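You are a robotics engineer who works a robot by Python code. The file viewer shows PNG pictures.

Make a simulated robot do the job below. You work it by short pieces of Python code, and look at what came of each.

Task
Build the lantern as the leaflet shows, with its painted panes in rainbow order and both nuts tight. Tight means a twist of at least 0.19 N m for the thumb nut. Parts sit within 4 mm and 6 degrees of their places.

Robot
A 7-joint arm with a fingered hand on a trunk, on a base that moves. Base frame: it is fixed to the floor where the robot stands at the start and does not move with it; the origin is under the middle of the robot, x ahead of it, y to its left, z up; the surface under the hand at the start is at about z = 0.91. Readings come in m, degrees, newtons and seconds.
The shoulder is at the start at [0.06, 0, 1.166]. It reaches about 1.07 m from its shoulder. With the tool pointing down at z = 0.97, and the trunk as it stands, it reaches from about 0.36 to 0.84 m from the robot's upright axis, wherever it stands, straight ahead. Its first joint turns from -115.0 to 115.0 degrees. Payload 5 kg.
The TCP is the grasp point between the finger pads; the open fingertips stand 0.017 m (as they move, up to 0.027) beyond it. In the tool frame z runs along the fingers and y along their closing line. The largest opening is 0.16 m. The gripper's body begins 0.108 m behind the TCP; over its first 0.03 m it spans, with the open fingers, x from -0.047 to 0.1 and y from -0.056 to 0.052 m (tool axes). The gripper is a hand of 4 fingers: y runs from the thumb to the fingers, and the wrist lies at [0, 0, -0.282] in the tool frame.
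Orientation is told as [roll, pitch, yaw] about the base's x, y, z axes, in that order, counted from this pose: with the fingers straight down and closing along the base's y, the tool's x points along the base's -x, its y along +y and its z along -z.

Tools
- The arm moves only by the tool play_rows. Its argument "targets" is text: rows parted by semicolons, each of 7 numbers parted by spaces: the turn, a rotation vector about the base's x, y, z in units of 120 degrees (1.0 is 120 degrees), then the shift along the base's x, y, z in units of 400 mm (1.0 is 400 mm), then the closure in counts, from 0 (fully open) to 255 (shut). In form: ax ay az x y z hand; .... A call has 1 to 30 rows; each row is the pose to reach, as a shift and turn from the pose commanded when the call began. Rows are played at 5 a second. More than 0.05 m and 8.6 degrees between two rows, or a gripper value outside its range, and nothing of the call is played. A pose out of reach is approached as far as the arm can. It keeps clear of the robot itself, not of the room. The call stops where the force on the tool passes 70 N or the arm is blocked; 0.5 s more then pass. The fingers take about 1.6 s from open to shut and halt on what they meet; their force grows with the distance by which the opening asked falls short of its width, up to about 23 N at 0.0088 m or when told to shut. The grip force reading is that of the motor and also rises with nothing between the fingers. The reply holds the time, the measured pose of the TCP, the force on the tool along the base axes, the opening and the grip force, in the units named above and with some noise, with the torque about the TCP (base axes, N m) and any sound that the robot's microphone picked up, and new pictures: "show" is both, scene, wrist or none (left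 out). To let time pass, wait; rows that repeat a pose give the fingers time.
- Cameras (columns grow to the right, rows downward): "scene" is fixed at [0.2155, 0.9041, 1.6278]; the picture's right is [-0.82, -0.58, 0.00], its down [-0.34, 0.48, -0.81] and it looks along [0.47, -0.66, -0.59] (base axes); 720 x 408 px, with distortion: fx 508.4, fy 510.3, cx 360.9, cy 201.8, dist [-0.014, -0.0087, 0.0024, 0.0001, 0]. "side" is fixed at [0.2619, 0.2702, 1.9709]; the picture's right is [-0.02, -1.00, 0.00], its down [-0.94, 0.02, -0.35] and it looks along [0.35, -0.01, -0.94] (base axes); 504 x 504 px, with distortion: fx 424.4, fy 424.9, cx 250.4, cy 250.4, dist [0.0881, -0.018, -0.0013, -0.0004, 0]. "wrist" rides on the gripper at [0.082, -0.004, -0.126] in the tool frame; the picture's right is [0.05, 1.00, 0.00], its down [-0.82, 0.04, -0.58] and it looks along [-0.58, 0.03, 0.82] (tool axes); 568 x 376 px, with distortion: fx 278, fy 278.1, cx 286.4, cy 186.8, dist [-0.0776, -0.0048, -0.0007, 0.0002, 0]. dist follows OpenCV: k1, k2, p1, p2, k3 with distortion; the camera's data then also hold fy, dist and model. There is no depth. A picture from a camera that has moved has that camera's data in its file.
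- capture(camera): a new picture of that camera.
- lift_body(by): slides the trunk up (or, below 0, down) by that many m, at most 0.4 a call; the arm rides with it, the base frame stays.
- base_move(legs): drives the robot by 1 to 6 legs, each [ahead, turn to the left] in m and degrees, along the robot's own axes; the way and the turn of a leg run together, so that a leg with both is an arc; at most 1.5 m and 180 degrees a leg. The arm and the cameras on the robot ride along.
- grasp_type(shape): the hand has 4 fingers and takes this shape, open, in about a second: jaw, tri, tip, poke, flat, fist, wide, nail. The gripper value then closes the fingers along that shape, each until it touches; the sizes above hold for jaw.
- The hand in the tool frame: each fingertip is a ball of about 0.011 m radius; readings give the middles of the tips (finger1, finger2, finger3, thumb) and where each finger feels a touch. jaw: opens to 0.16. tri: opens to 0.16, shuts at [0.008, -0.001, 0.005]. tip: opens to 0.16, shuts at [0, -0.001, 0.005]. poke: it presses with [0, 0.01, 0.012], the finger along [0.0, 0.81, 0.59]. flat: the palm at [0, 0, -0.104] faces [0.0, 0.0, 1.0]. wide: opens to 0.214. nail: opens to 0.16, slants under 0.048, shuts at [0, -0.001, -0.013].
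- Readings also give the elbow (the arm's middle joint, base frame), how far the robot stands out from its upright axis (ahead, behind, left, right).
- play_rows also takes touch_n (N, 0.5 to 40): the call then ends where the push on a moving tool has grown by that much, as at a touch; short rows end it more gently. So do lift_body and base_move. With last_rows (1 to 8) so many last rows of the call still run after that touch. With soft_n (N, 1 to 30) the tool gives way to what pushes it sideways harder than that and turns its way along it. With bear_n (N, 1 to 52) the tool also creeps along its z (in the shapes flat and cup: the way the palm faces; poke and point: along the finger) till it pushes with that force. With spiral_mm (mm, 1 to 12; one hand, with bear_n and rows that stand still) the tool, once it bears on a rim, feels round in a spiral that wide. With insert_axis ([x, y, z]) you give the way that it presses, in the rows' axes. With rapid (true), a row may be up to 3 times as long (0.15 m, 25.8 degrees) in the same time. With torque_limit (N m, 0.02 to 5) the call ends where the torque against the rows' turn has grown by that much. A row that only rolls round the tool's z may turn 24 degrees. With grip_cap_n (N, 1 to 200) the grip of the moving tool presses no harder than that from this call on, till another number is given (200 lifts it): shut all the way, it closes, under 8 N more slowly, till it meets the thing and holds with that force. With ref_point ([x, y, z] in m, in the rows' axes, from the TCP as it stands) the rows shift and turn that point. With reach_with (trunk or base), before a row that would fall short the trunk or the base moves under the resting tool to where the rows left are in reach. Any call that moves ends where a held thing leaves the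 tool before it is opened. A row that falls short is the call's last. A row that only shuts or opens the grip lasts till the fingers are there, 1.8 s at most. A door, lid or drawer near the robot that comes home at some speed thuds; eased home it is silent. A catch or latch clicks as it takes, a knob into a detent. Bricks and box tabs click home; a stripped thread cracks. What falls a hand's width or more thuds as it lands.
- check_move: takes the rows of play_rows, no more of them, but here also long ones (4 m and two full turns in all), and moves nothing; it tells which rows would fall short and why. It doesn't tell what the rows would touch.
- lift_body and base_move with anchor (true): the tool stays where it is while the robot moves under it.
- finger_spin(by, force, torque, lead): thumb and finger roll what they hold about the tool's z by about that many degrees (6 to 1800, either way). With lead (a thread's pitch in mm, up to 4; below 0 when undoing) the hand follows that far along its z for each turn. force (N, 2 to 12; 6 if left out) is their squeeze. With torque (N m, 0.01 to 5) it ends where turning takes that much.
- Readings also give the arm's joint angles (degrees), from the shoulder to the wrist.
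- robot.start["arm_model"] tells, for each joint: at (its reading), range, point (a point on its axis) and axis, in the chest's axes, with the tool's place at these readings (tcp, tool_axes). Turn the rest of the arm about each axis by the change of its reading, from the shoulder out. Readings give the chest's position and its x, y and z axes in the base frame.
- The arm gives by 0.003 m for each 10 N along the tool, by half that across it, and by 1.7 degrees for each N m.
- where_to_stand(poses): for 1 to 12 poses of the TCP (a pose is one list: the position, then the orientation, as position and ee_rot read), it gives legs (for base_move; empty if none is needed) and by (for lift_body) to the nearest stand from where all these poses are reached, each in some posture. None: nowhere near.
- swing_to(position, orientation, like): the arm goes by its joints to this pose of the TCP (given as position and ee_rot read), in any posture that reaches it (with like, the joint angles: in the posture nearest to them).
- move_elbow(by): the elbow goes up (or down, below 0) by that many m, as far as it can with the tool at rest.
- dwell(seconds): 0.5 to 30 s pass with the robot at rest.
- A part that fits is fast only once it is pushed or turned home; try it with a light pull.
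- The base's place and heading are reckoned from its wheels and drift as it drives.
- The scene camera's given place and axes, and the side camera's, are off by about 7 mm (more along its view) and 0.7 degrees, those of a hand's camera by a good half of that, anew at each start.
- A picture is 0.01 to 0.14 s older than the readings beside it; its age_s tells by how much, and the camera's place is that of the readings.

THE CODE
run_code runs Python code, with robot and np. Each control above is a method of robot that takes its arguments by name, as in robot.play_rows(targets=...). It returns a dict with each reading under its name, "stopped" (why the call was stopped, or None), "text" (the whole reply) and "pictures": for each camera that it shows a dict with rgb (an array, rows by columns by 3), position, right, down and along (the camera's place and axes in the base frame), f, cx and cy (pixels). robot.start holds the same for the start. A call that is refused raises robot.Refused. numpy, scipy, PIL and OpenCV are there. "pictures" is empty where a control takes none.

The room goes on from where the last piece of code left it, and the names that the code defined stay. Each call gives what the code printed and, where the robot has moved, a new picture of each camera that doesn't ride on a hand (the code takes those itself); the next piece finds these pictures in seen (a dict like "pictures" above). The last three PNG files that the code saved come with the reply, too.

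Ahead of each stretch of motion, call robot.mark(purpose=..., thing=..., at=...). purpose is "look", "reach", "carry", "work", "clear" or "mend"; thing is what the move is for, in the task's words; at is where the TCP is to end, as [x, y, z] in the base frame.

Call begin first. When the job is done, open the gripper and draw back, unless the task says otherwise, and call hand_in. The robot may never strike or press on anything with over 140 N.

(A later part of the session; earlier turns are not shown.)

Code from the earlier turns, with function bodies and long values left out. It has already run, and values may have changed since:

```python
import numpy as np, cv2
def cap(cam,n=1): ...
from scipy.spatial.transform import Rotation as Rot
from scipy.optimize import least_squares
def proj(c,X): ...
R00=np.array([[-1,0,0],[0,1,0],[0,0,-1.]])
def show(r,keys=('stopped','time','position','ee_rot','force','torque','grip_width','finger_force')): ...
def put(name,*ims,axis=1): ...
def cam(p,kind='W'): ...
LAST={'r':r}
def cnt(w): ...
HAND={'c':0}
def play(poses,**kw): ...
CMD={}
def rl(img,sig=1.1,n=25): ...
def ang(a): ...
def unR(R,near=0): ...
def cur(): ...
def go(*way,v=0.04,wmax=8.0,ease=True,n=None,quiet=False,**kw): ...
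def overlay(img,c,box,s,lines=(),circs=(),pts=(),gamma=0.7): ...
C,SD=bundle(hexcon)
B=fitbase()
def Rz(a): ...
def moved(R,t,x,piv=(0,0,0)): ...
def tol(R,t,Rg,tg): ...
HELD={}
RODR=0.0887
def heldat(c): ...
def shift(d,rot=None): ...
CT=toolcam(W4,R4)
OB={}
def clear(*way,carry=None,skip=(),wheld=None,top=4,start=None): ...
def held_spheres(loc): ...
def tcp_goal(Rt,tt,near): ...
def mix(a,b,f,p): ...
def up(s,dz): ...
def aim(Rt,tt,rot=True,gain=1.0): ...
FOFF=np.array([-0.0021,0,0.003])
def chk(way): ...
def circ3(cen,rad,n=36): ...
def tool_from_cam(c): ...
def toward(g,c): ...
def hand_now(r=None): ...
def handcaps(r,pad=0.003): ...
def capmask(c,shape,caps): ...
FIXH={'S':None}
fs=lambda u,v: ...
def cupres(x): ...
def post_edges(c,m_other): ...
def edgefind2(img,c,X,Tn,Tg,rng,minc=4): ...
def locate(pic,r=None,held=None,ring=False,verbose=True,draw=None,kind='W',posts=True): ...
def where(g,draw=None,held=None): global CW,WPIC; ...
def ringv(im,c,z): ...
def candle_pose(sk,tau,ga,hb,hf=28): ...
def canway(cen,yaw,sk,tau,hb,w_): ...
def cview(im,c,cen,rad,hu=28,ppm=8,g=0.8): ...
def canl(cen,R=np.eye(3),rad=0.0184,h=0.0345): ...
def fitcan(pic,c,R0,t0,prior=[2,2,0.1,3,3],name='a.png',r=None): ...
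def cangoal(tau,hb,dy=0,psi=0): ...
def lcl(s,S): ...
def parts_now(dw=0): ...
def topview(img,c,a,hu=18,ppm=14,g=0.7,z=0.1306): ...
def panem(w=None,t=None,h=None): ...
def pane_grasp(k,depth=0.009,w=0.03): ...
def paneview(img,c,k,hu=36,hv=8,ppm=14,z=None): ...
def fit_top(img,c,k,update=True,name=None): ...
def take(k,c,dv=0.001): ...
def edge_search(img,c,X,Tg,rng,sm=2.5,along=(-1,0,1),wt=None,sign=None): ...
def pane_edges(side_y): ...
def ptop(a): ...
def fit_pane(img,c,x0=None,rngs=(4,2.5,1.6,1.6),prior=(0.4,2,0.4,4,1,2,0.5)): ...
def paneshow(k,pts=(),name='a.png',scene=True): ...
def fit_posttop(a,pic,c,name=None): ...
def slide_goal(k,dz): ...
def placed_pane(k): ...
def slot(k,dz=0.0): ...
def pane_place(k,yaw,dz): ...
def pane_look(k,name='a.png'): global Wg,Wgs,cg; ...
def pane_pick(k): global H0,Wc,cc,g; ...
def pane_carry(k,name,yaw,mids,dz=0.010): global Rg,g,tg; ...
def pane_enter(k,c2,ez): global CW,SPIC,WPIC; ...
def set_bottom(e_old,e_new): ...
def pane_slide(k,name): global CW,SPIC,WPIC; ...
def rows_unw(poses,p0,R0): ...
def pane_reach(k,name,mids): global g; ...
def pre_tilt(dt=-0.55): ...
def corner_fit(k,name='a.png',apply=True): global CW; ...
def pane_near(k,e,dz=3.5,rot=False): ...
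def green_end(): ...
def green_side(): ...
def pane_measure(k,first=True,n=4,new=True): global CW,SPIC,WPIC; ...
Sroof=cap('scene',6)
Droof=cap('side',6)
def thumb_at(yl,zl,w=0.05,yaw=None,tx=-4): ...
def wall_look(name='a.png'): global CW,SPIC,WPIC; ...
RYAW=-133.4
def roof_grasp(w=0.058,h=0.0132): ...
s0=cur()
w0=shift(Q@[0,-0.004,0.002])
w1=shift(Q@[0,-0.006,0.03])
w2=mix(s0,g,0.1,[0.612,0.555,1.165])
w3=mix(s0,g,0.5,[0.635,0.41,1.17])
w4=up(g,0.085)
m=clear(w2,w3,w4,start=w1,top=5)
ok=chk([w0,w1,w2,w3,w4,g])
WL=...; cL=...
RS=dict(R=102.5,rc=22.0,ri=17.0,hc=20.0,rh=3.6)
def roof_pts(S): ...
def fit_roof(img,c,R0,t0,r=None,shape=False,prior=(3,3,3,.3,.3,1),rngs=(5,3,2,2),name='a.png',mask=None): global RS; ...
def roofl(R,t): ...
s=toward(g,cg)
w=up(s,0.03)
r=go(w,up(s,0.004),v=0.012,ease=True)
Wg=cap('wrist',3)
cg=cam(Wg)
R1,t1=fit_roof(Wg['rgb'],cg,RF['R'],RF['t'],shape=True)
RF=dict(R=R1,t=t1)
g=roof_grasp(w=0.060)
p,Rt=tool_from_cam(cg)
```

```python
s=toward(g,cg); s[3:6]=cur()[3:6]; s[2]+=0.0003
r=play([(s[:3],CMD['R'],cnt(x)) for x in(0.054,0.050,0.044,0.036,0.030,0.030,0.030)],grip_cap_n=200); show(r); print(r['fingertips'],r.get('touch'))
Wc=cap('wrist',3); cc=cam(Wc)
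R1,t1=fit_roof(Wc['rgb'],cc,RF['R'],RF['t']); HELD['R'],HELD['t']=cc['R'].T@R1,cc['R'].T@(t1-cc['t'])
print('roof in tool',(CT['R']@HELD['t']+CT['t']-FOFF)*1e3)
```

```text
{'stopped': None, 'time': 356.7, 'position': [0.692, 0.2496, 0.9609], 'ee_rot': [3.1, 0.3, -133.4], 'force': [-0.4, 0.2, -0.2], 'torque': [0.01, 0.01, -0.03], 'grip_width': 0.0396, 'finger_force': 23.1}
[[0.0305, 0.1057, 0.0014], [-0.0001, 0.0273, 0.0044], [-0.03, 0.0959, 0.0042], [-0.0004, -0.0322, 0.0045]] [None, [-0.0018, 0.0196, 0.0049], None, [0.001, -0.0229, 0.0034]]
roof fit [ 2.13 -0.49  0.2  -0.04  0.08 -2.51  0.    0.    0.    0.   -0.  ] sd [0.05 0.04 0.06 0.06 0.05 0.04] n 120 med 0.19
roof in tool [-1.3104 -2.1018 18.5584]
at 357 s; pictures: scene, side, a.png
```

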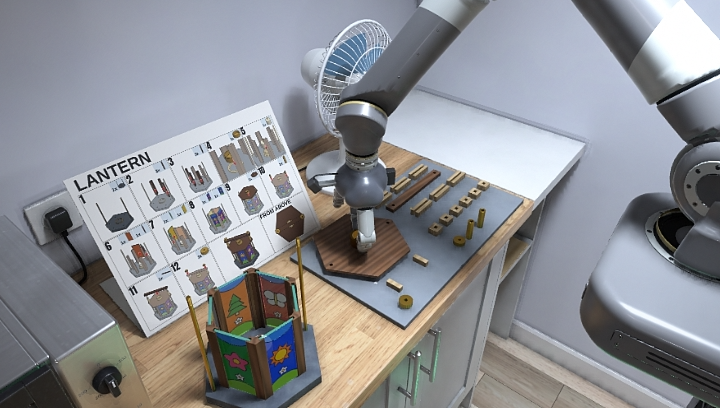

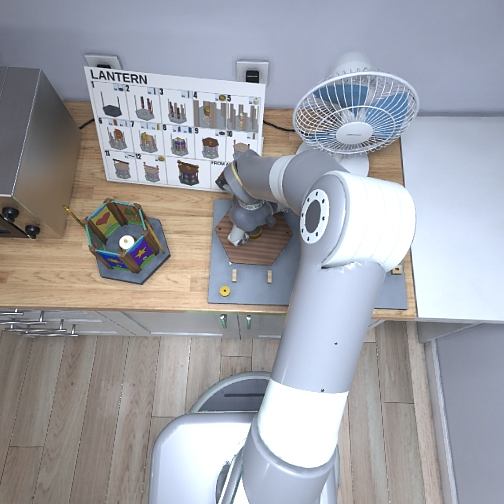

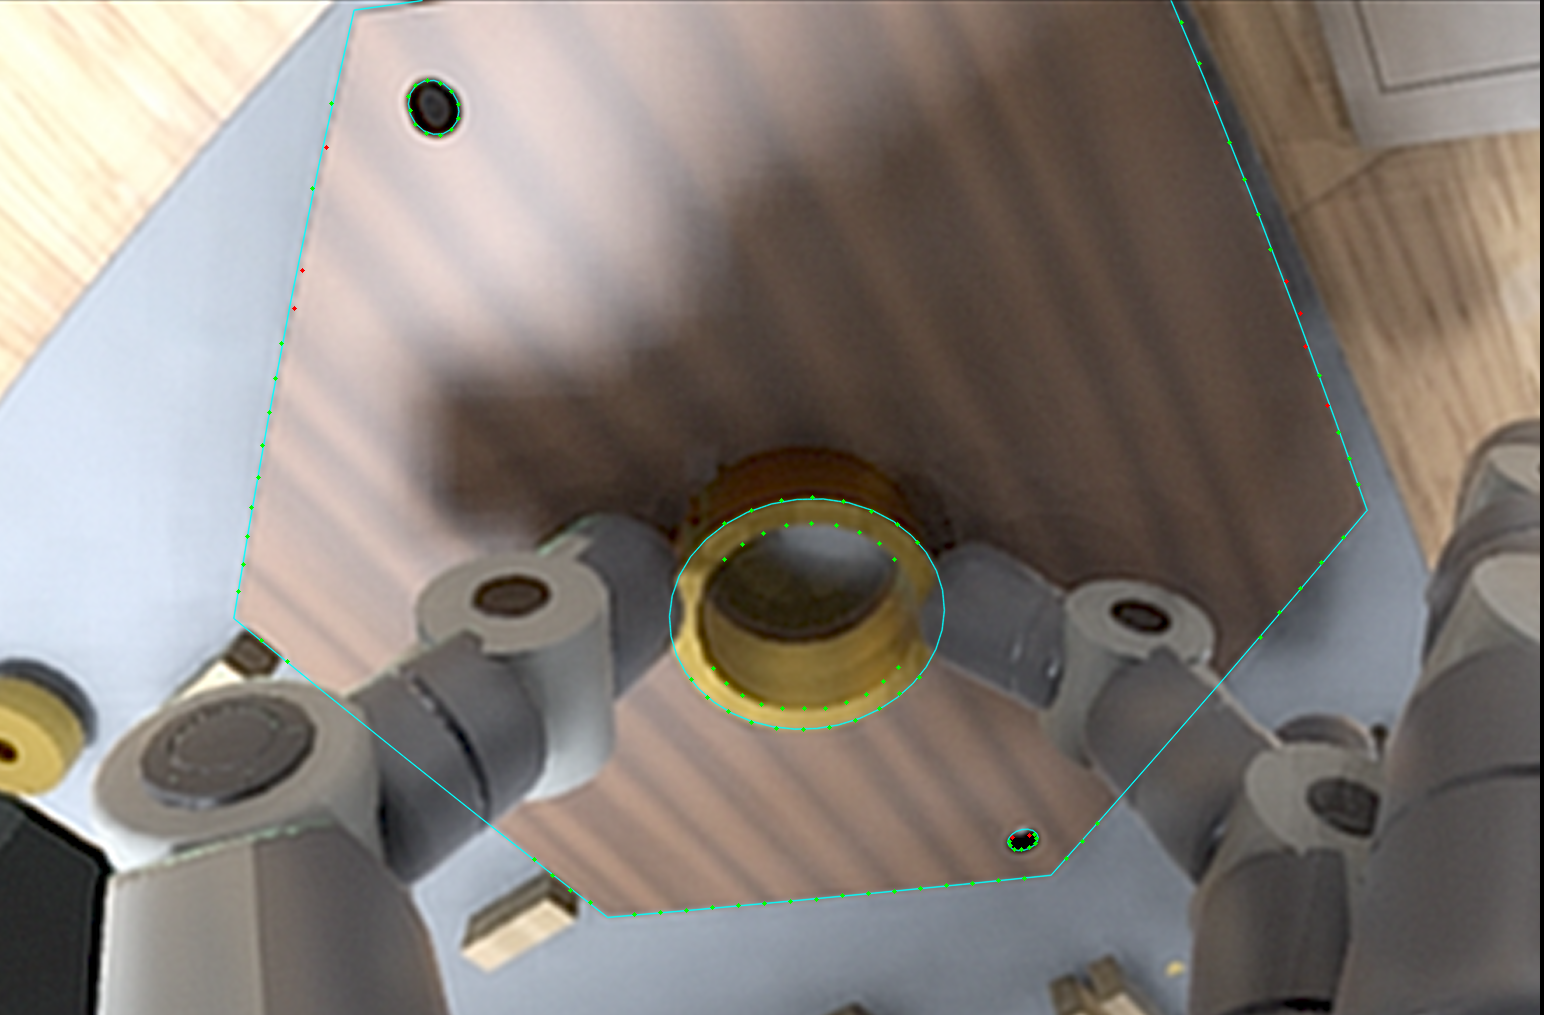

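```python
OB.pop('roof',None); OB.pop('chim',None)
Rg=Rz(B[3]); tg=B[:3]+[0,0,0.206+0.006]
robot.mark(purpose='carry',thing='roof',at=[float(v) for v in tcp_goal(Rg,B[:3]+[0,0,0.138],-140)[:3]])
r=go(shift(np.array([0,0,0.025])),v=0.008,ease='out'); print(r['fingertips'],r.get('touch'))
Wc=cap('wrist',3); cc=cam(Wc); SPIC=cap('scene',4)
R1,t1=fit_roof(Wc['rgb'],cc,*heldat(cc),prior=(2,2,2,3,3,2)); HELD['R'],HELD['t']=cc['R'].T@R1,cc['R'].T@(t1-cc['t'])
print(np.degrees(Rot.from_matrix(R1).as_euler('xyz')))
put('b.png',overlay(SPIC['rgb'],C['S'],(290,185,430,300),9,roofl(R1,t1)))
```

```text
{'stopped': None, 'time': 358.6, 'position': [0.6915, 0.2493, 0.9875], 'ee_rot': [3.1, 0.4, -133.5], 'force': [-0.3, 0.1, -2.1], 'torque': [-0.02, -0.03, -0.01], 'grip_width': 0.0396, 'finger_force': 23.3}
[[0.0308, 0.1021, 0.0012], [-0.0001, 0.0273, 0.0044], [-0.0296, 0.095, 0.0031], [-0.0004, -0.0322, 0.0045]] [None, [-0.0024, 0.0206, 0.0055], None, [0.0014, -0.0229, 0.0041]]
roof fit [ 0.02 -0.19 -0.31  0.11  0.06  0.02 -0.    0.    0.    0.    0.  ] sd [0.04 0.04 0.05 0.06 0.06 0.04] n 120 med 0.12
[  0.0892   0.4774 -96.0365]
at 359 s; pictures: scene, side, a.png, b.png
```

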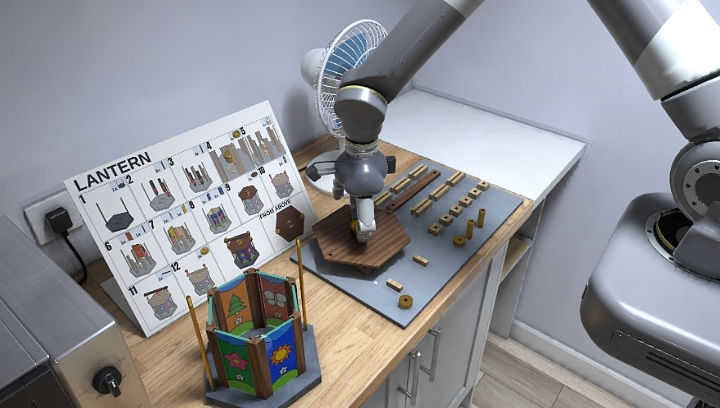

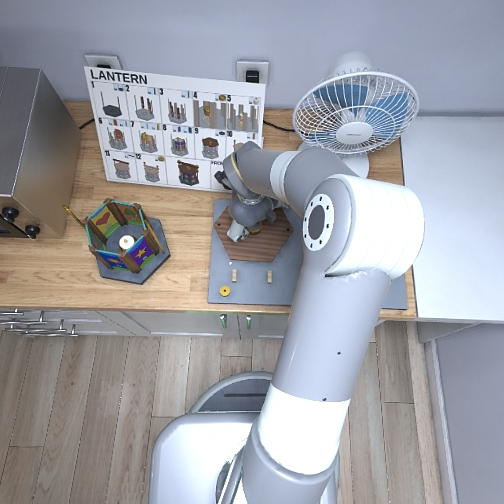

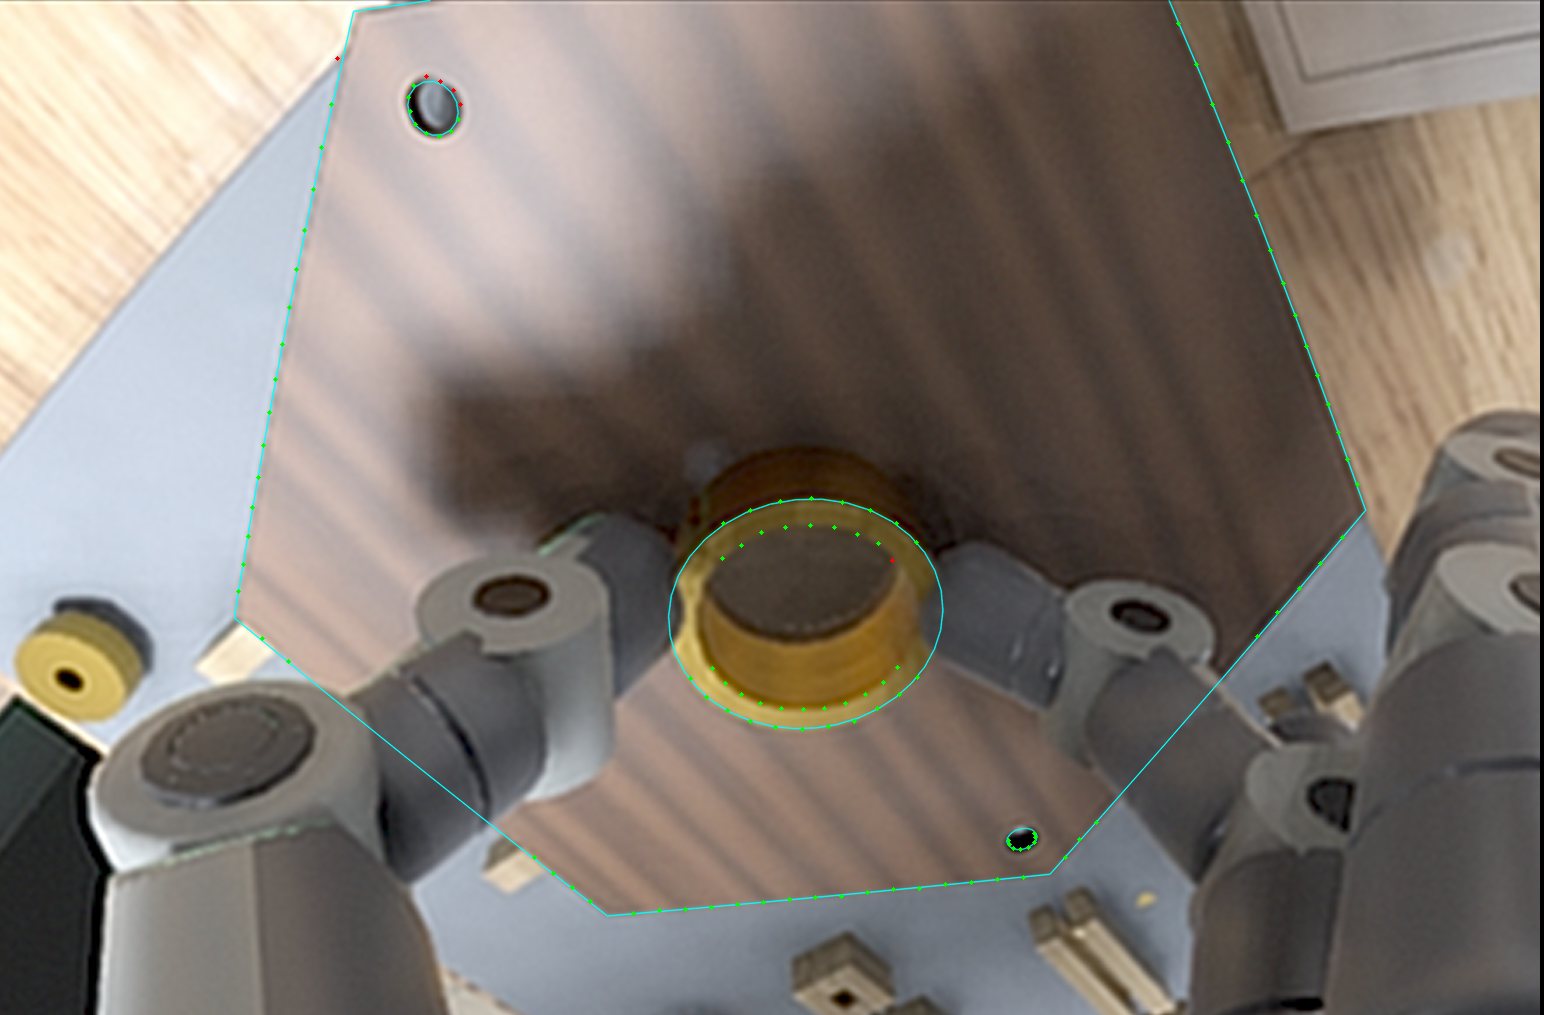

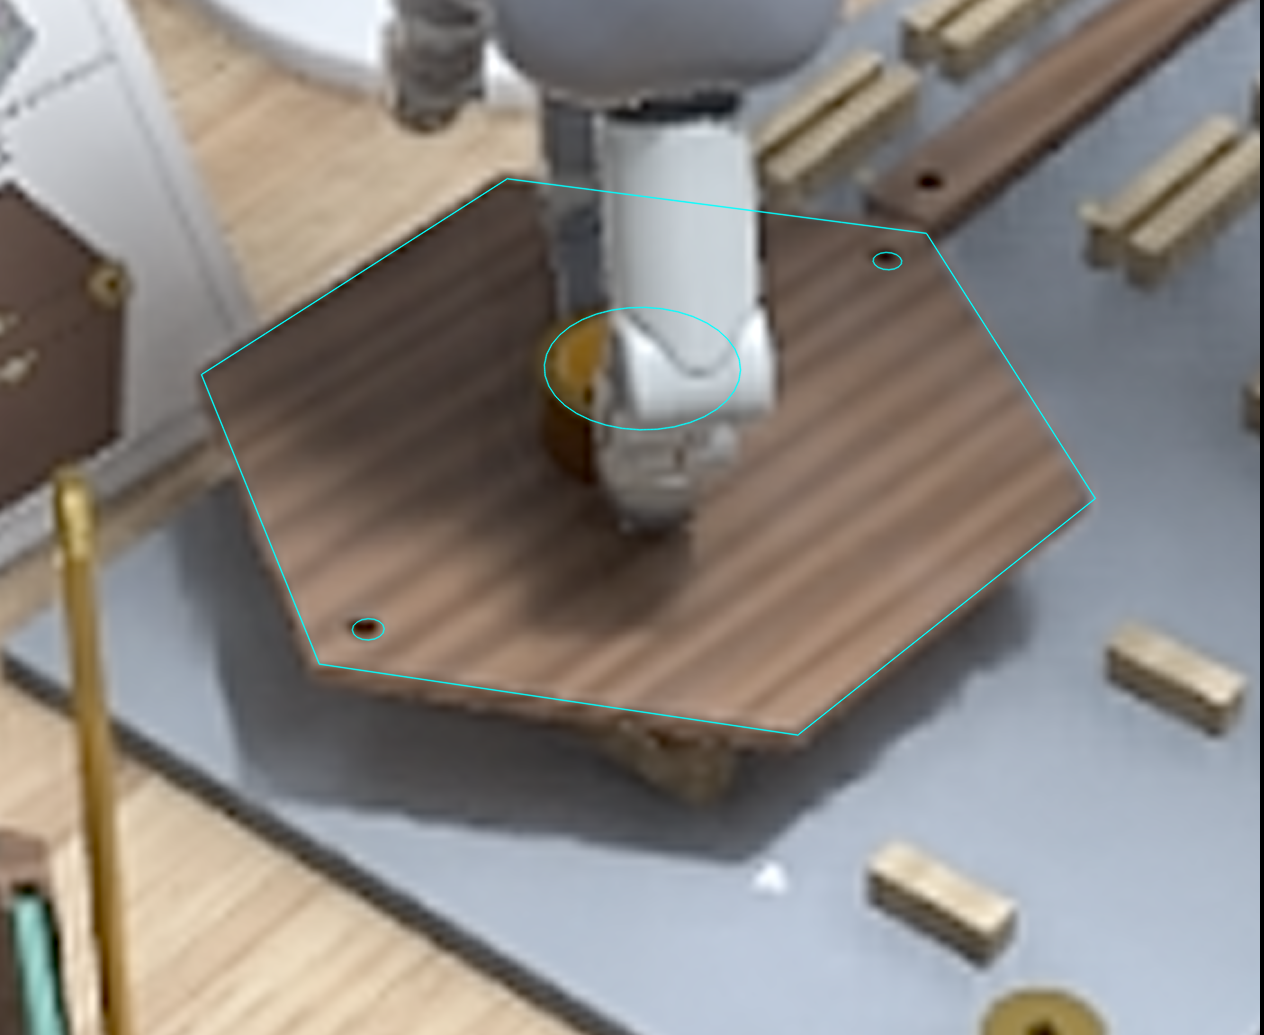

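```python
Srods=cap('scene',6)
RT=[B[:3]+RODR*ang(B[3]+a)+[0,0,0.206] for a in(0,180)]
def rodl(): return [np.array([t-[0,0,0.06],t]) for t in RT]+[circ3(t,0.003,16) for t in RT]
ims=[]
for t in RT:
    u=proj(C['S'],t).astype(int); ims.append(overlay(Srods['rgb'],C['S'],(u[0]-10,u[1]-8,u[0]+14,u[1]+36),18,rodl()))
ims.append(overlay(rl(WL['rgb']),cL,(400,0,568,40),5,rodl()))
put('b.png',*ims)
g=tcp_goal(Rg,tg+[0,0,0.008],-140); s0=cur(); print(g)
RLOC=np.array([[*(rr*ang(a)[:2]),-0.006,0.008] for a in range(0,360,15) for rr in(0.03,0.06,(0.0897-0.008)/np.cos(np.radians(a%60-30)))]); CS=held_spheres(RLOC); FIXH['S']=hand_now()
way=[mix(s0,g,0.1,[0.685,0.27,1.12]),mix(s0,g,0.4,[0.68,0.36,1.20]),mix(s0,g,1,[g[0]+0.004,g[1]-0.03,1.205]),up(g,0.018),g]
m=clear(*way[:-1],carry=CS,top=5); ok=chk(way+[up(g,-0.085)]); FIXH['S']=None
if m>0.008 and ok:
    r=go(*way,v=0.032,ease='soft'); print(r['fingertips'],r.get('touch'))
    WPIC=cap('wrist',4); SPIC=cap('scene',6); DPIC=cap('side',6); CW=cam(WPIC)
    R1,t1=fit_roof(WPIC['rgb'],CW,*heldat(CW),prior=(2,2,2,3,3,2)); HELD['R'],HELD['t']=CW['R'].T@R1,CW['R'].T@(t1-CW['t']); print(tol(R1,t1,Rg,tg))
    put('c.png',overlay(SPIC['rgb'],C['S'],(160,190,330,350),8,roofl(R1,t1)+rodl()))
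```

```text
[   0.6623    0.5706    1.1708 -139.8516   -3.3317   -0.1357  207.    ]
clear: held-rod180 17mm @0.99 [71.0, -60.0, 24.0]; held-rod0 17mm @0.99 [-78.0, 55.0, 31.0]; held-blkB 30mm @0.00 [-91.0, -39.0, 26.0]; held-blkA 32mm @0.00 [-16.0, -96.0, 22.0]; held-table 36mm @0.00 [-78.0, 55.0, 31.0]
every row is in reach
{'stopped': None, 'time': 363.2, 'position': [0.6644, 0.5721, 1.1716], 'ee_rot': [3.0, 0.0, -139.7], 'force': [0.0, 0.1, -1.6], 'torque': [0.01, -0.02, 0.0], 'grip_width': 0.0394, 'finger_force': 22.5}
[[0.0308, 0.1021, 0.0012], [-0.0001, 0.0273, 0.0044], [-0.0296, 0.095, 0.0031], [-0.0004, -0.0322, 0.0045]] [None, [-0.0016, 0.0203, 0.0049], None, [0.001, -0.0233, 0.0038]]
roof fit [ 0.21  0.09 -0.17 -0.16  0.08 -0.49  0.    0.   -0.    0.    0.  ] sd [0.04 0.05 0.06 0.07 0.06 0.04] n 118 med 0.20
[-0.4483  1.3877  8.2789 -0.3214  0.3904 -0.3399]
at 363 s; pictures: scene, side, b.png, a.png, c.png
```

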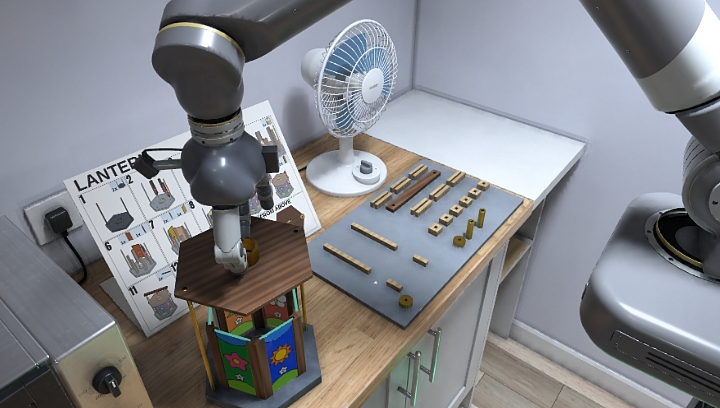

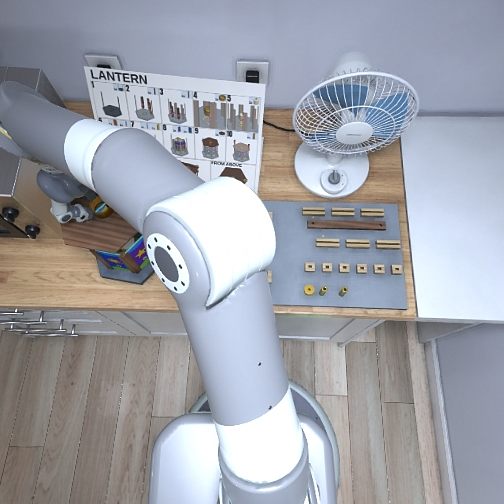

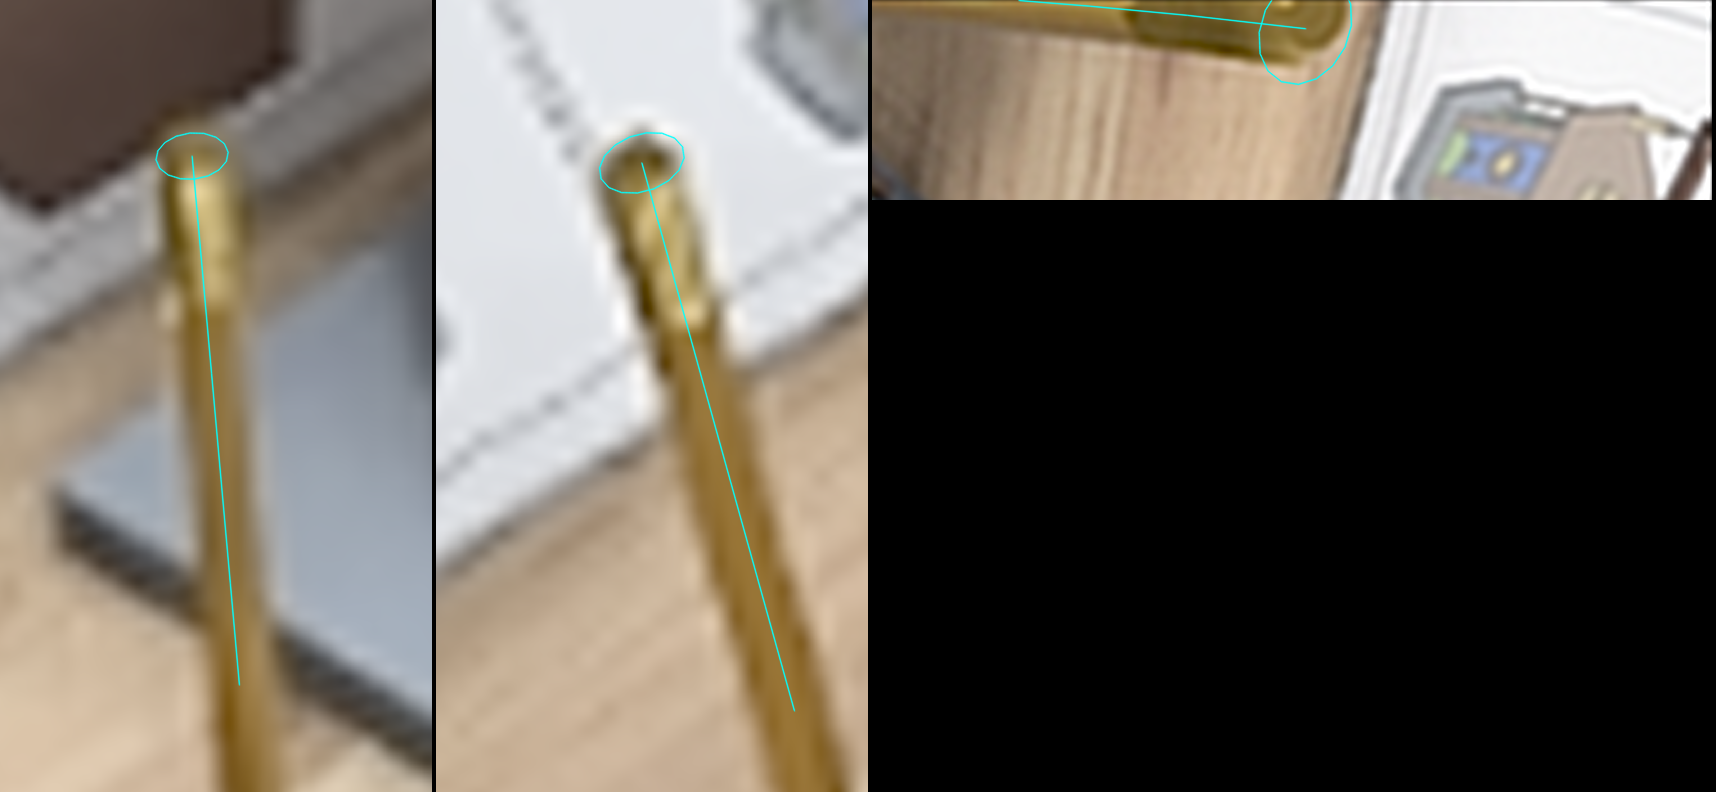

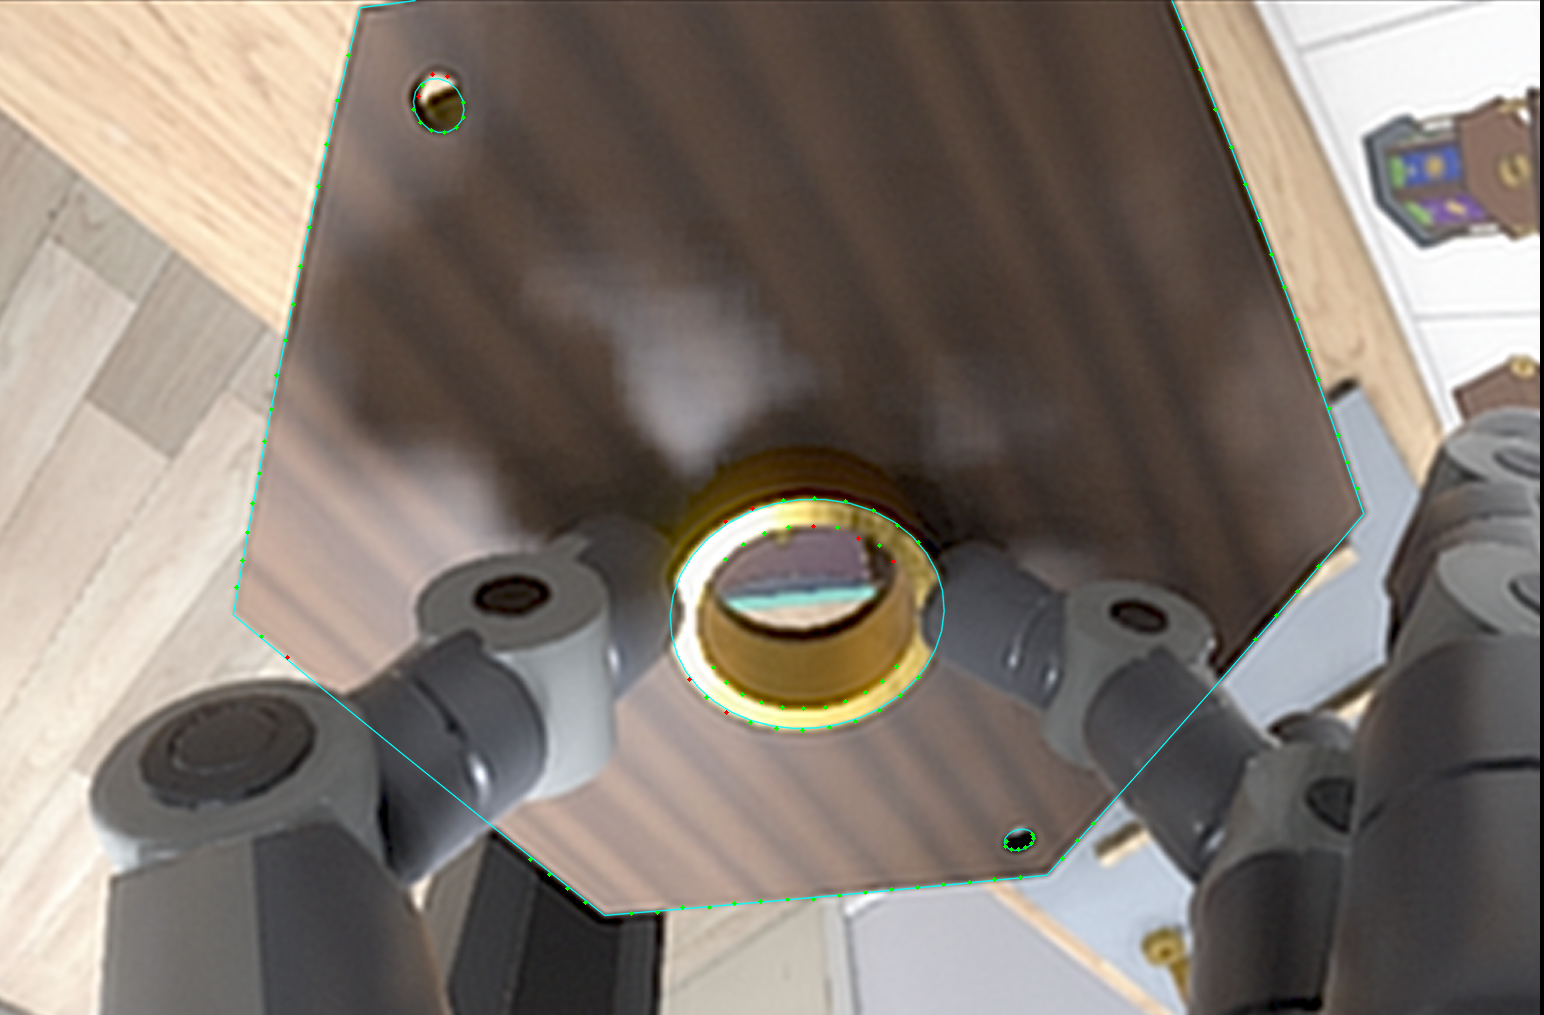

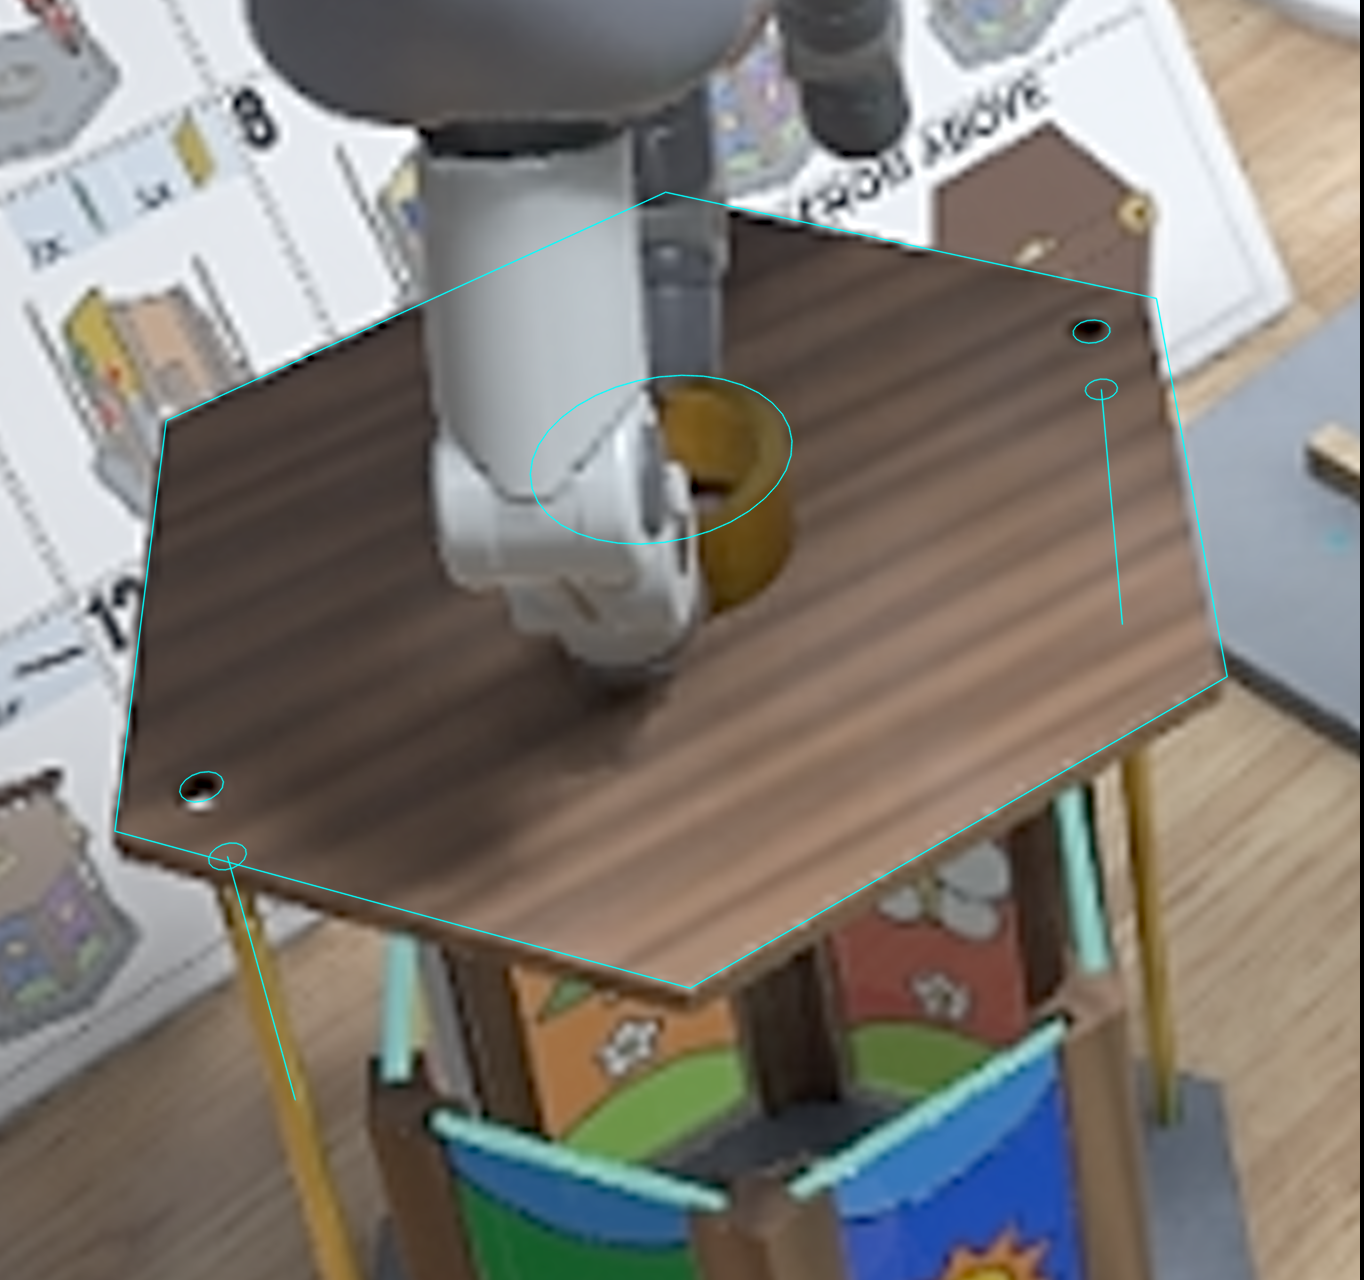

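```python
import inspect
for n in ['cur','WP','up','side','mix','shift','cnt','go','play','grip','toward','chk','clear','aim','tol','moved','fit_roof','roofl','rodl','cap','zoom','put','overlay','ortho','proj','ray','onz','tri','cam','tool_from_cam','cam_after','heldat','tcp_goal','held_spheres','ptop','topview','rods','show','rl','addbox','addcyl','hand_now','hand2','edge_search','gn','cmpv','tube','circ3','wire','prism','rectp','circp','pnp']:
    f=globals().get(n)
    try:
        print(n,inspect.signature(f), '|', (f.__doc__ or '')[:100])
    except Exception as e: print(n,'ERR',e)
print(cur()); print(HELD.keys()); print(LAST['r']['text'])
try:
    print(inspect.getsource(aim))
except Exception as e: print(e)
```

```text
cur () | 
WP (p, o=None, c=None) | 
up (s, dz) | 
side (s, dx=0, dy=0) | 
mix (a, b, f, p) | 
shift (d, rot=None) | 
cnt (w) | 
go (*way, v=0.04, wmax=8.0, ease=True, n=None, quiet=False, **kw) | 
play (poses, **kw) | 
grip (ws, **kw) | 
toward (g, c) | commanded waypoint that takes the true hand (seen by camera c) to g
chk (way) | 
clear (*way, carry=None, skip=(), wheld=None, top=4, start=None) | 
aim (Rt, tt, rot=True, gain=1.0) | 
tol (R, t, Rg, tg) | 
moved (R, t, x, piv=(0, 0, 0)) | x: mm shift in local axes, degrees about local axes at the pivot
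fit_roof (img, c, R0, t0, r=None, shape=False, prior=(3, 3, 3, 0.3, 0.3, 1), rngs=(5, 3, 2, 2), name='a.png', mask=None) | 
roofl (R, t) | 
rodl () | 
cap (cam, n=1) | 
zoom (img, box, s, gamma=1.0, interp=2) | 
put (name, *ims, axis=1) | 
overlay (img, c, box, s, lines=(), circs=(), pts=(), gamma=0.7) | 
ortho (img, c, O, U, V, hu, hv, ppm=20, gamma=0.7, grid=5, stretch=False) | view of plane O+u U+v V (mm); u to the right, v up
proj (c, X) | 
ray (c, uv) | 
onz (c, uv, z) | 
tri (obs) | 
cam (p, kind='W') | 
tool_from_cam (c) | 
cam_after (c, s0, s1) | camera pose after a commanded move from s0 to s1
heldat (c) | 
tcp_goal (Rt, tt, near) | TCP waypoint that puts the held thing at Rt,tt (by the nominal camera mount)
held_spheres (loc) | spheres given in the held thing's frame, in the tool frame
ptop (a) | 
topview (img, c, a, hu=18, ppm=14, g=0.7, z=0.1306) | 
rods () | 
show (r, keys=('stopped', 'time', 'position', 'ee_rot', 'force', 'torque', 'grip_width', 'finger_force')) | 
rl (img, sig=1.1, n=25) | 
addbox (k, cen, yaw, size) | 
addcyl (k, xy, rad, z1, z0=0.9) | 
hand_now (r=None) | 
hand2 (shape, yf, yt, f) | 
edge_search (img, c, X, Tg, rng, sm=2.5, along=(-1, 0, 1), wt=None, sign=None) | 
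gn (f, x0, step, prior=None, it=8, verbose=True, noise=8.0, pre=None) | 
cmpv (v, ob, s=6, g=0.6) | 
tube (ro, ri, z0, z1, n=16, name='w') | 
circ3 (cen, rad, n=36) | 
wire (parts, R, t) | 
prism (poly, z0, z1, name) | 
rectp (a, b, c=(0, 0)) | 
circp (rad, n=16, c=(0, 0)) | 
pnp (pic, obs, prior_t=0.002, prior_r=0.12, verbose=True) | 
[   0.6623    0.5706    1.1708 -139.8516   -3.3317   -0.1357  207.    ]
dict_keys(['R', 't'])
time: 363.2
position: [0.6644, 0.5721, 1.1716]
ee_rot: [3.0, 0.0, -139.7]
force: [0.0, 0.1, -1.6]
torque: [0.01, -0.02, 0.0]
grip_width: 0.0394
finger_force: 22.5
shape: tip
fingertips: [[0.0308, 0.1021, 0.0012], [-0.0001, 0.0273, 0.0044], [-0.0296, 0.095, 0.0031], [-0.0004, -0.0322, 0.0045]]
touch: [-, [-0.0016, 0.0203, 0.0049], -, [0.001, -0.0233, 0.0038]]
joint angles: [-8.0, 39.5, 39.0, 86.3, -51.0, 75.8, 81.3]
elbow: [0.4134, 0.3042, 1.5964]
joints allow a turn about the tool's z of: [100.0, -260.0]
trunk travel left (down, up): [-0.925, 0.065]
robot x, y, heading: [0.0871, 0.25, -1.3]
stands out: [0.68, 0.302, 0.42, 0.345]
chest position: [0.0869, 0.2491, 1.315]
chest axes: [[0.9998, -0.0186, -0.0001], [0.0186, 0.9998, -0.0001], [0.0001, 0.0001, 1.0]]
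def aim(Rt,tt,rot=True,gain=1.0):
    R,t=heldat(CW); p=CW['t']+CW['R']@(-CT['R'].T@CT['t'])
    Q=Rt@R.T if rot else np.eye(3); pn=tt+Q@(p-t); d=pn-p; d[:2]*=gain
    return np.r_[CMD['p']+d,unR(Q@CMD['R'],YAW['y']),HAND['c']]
at 363 s; pictures: none, as the robot has not moved
```

```python
WPIC=cap('wrist',4); SPIC=cap('scene',4); DPIC=cap('side',4); CW=cam(WPIC)
R0,t0=heldat(CW)
R1,t1=fit_roof(WPIC['rgb'],CW,R0,t0,prior=(2,2,2,3,3,2),name='a.png')
print(tol(R1,t1,Rg,tg).round(2))
put('b.png',overlay(rl(SPIC['rgb']),C['S'],(200,20,440,220),5,roofl(R1,t1)+rodl()))
print([proj(C['S'],t) for t in RT])
```

```text
roof fit [-0.    0.01  0.01 -0.01  0.01  0.01  0.    0.   -0.    0.   -0.  ] sd [0.04 0.05 0.06 0.07 0.06 0.04] n 118 med 0.20
[-0.45  1.39  8.28 -0.33  0.4  -0.33]
[array([297.173 , 238.1678]), array([187.9379, 296.5446])]
at 363 s; pictures: a.png, b.png
```

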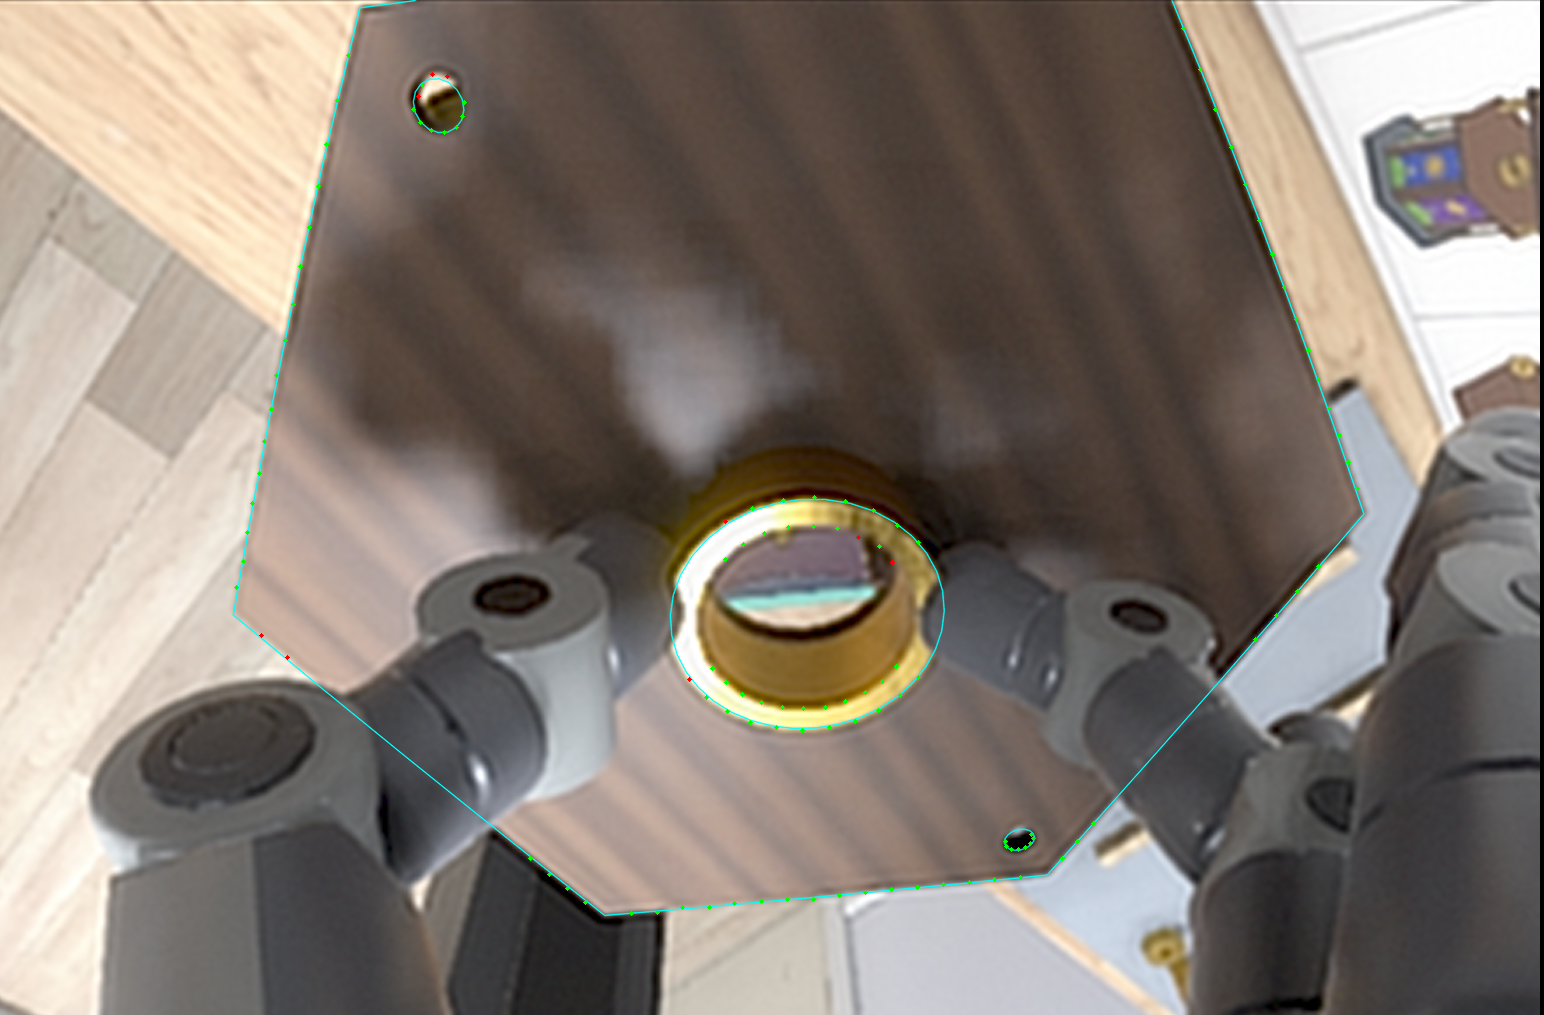

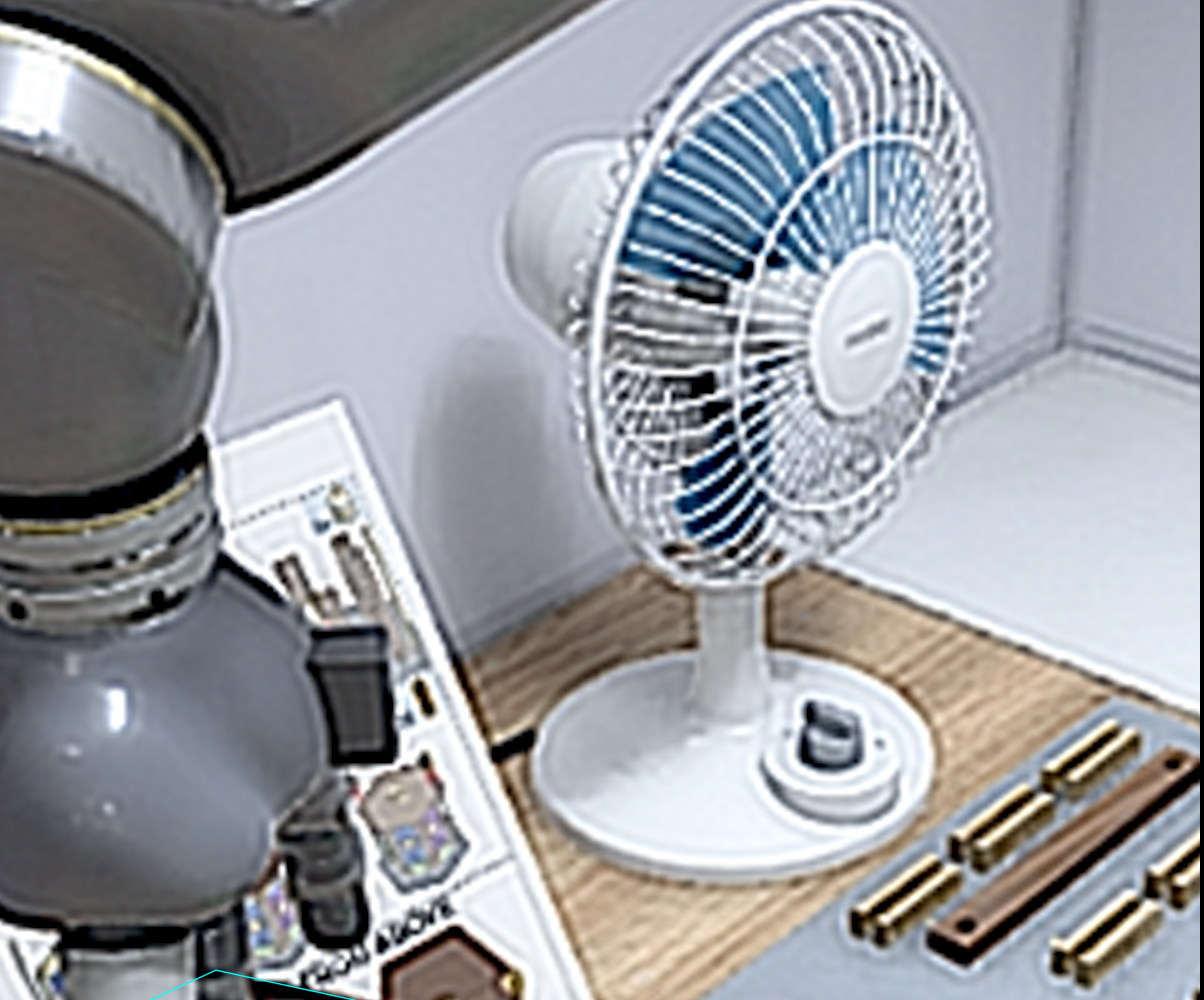

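```python
def holeview(name='a.png',R=None,t=None):
    R=R1 if R is None else R; t=t1 if t is None else t
    L=[circ3([-RODR,0,z],0.0035,24)@R.T+t for z in(0,-0.006)]+[circ3(RT[1],0.0028,24)]
    u=proj(CW,np.array([-RODR,0,0])@R.T+t).round().astype(int); bx=(u[0]-16,u[1]-16,u[0]+16,u[1]+16)
    im=rl(WPIC['rgb'])
    a=[overlay(im,CW,bx,18,[],gamma=0.6),overlay(im,CW,bx,18,L,gamma=0.6)]
    put(name,*a)
holeview()
put('b.png',overlay(rl(SPIC['rgb']),C['S'],(150,190,350,380),6,roofl(R1,t1)+rodl()))
print(RT)
```

```text
[array([0.6398, 0.4824, 1.1349]), array([0.678 , 0.6556, 1.1349])]
at 363 s; pictures: a.png, b.png
```

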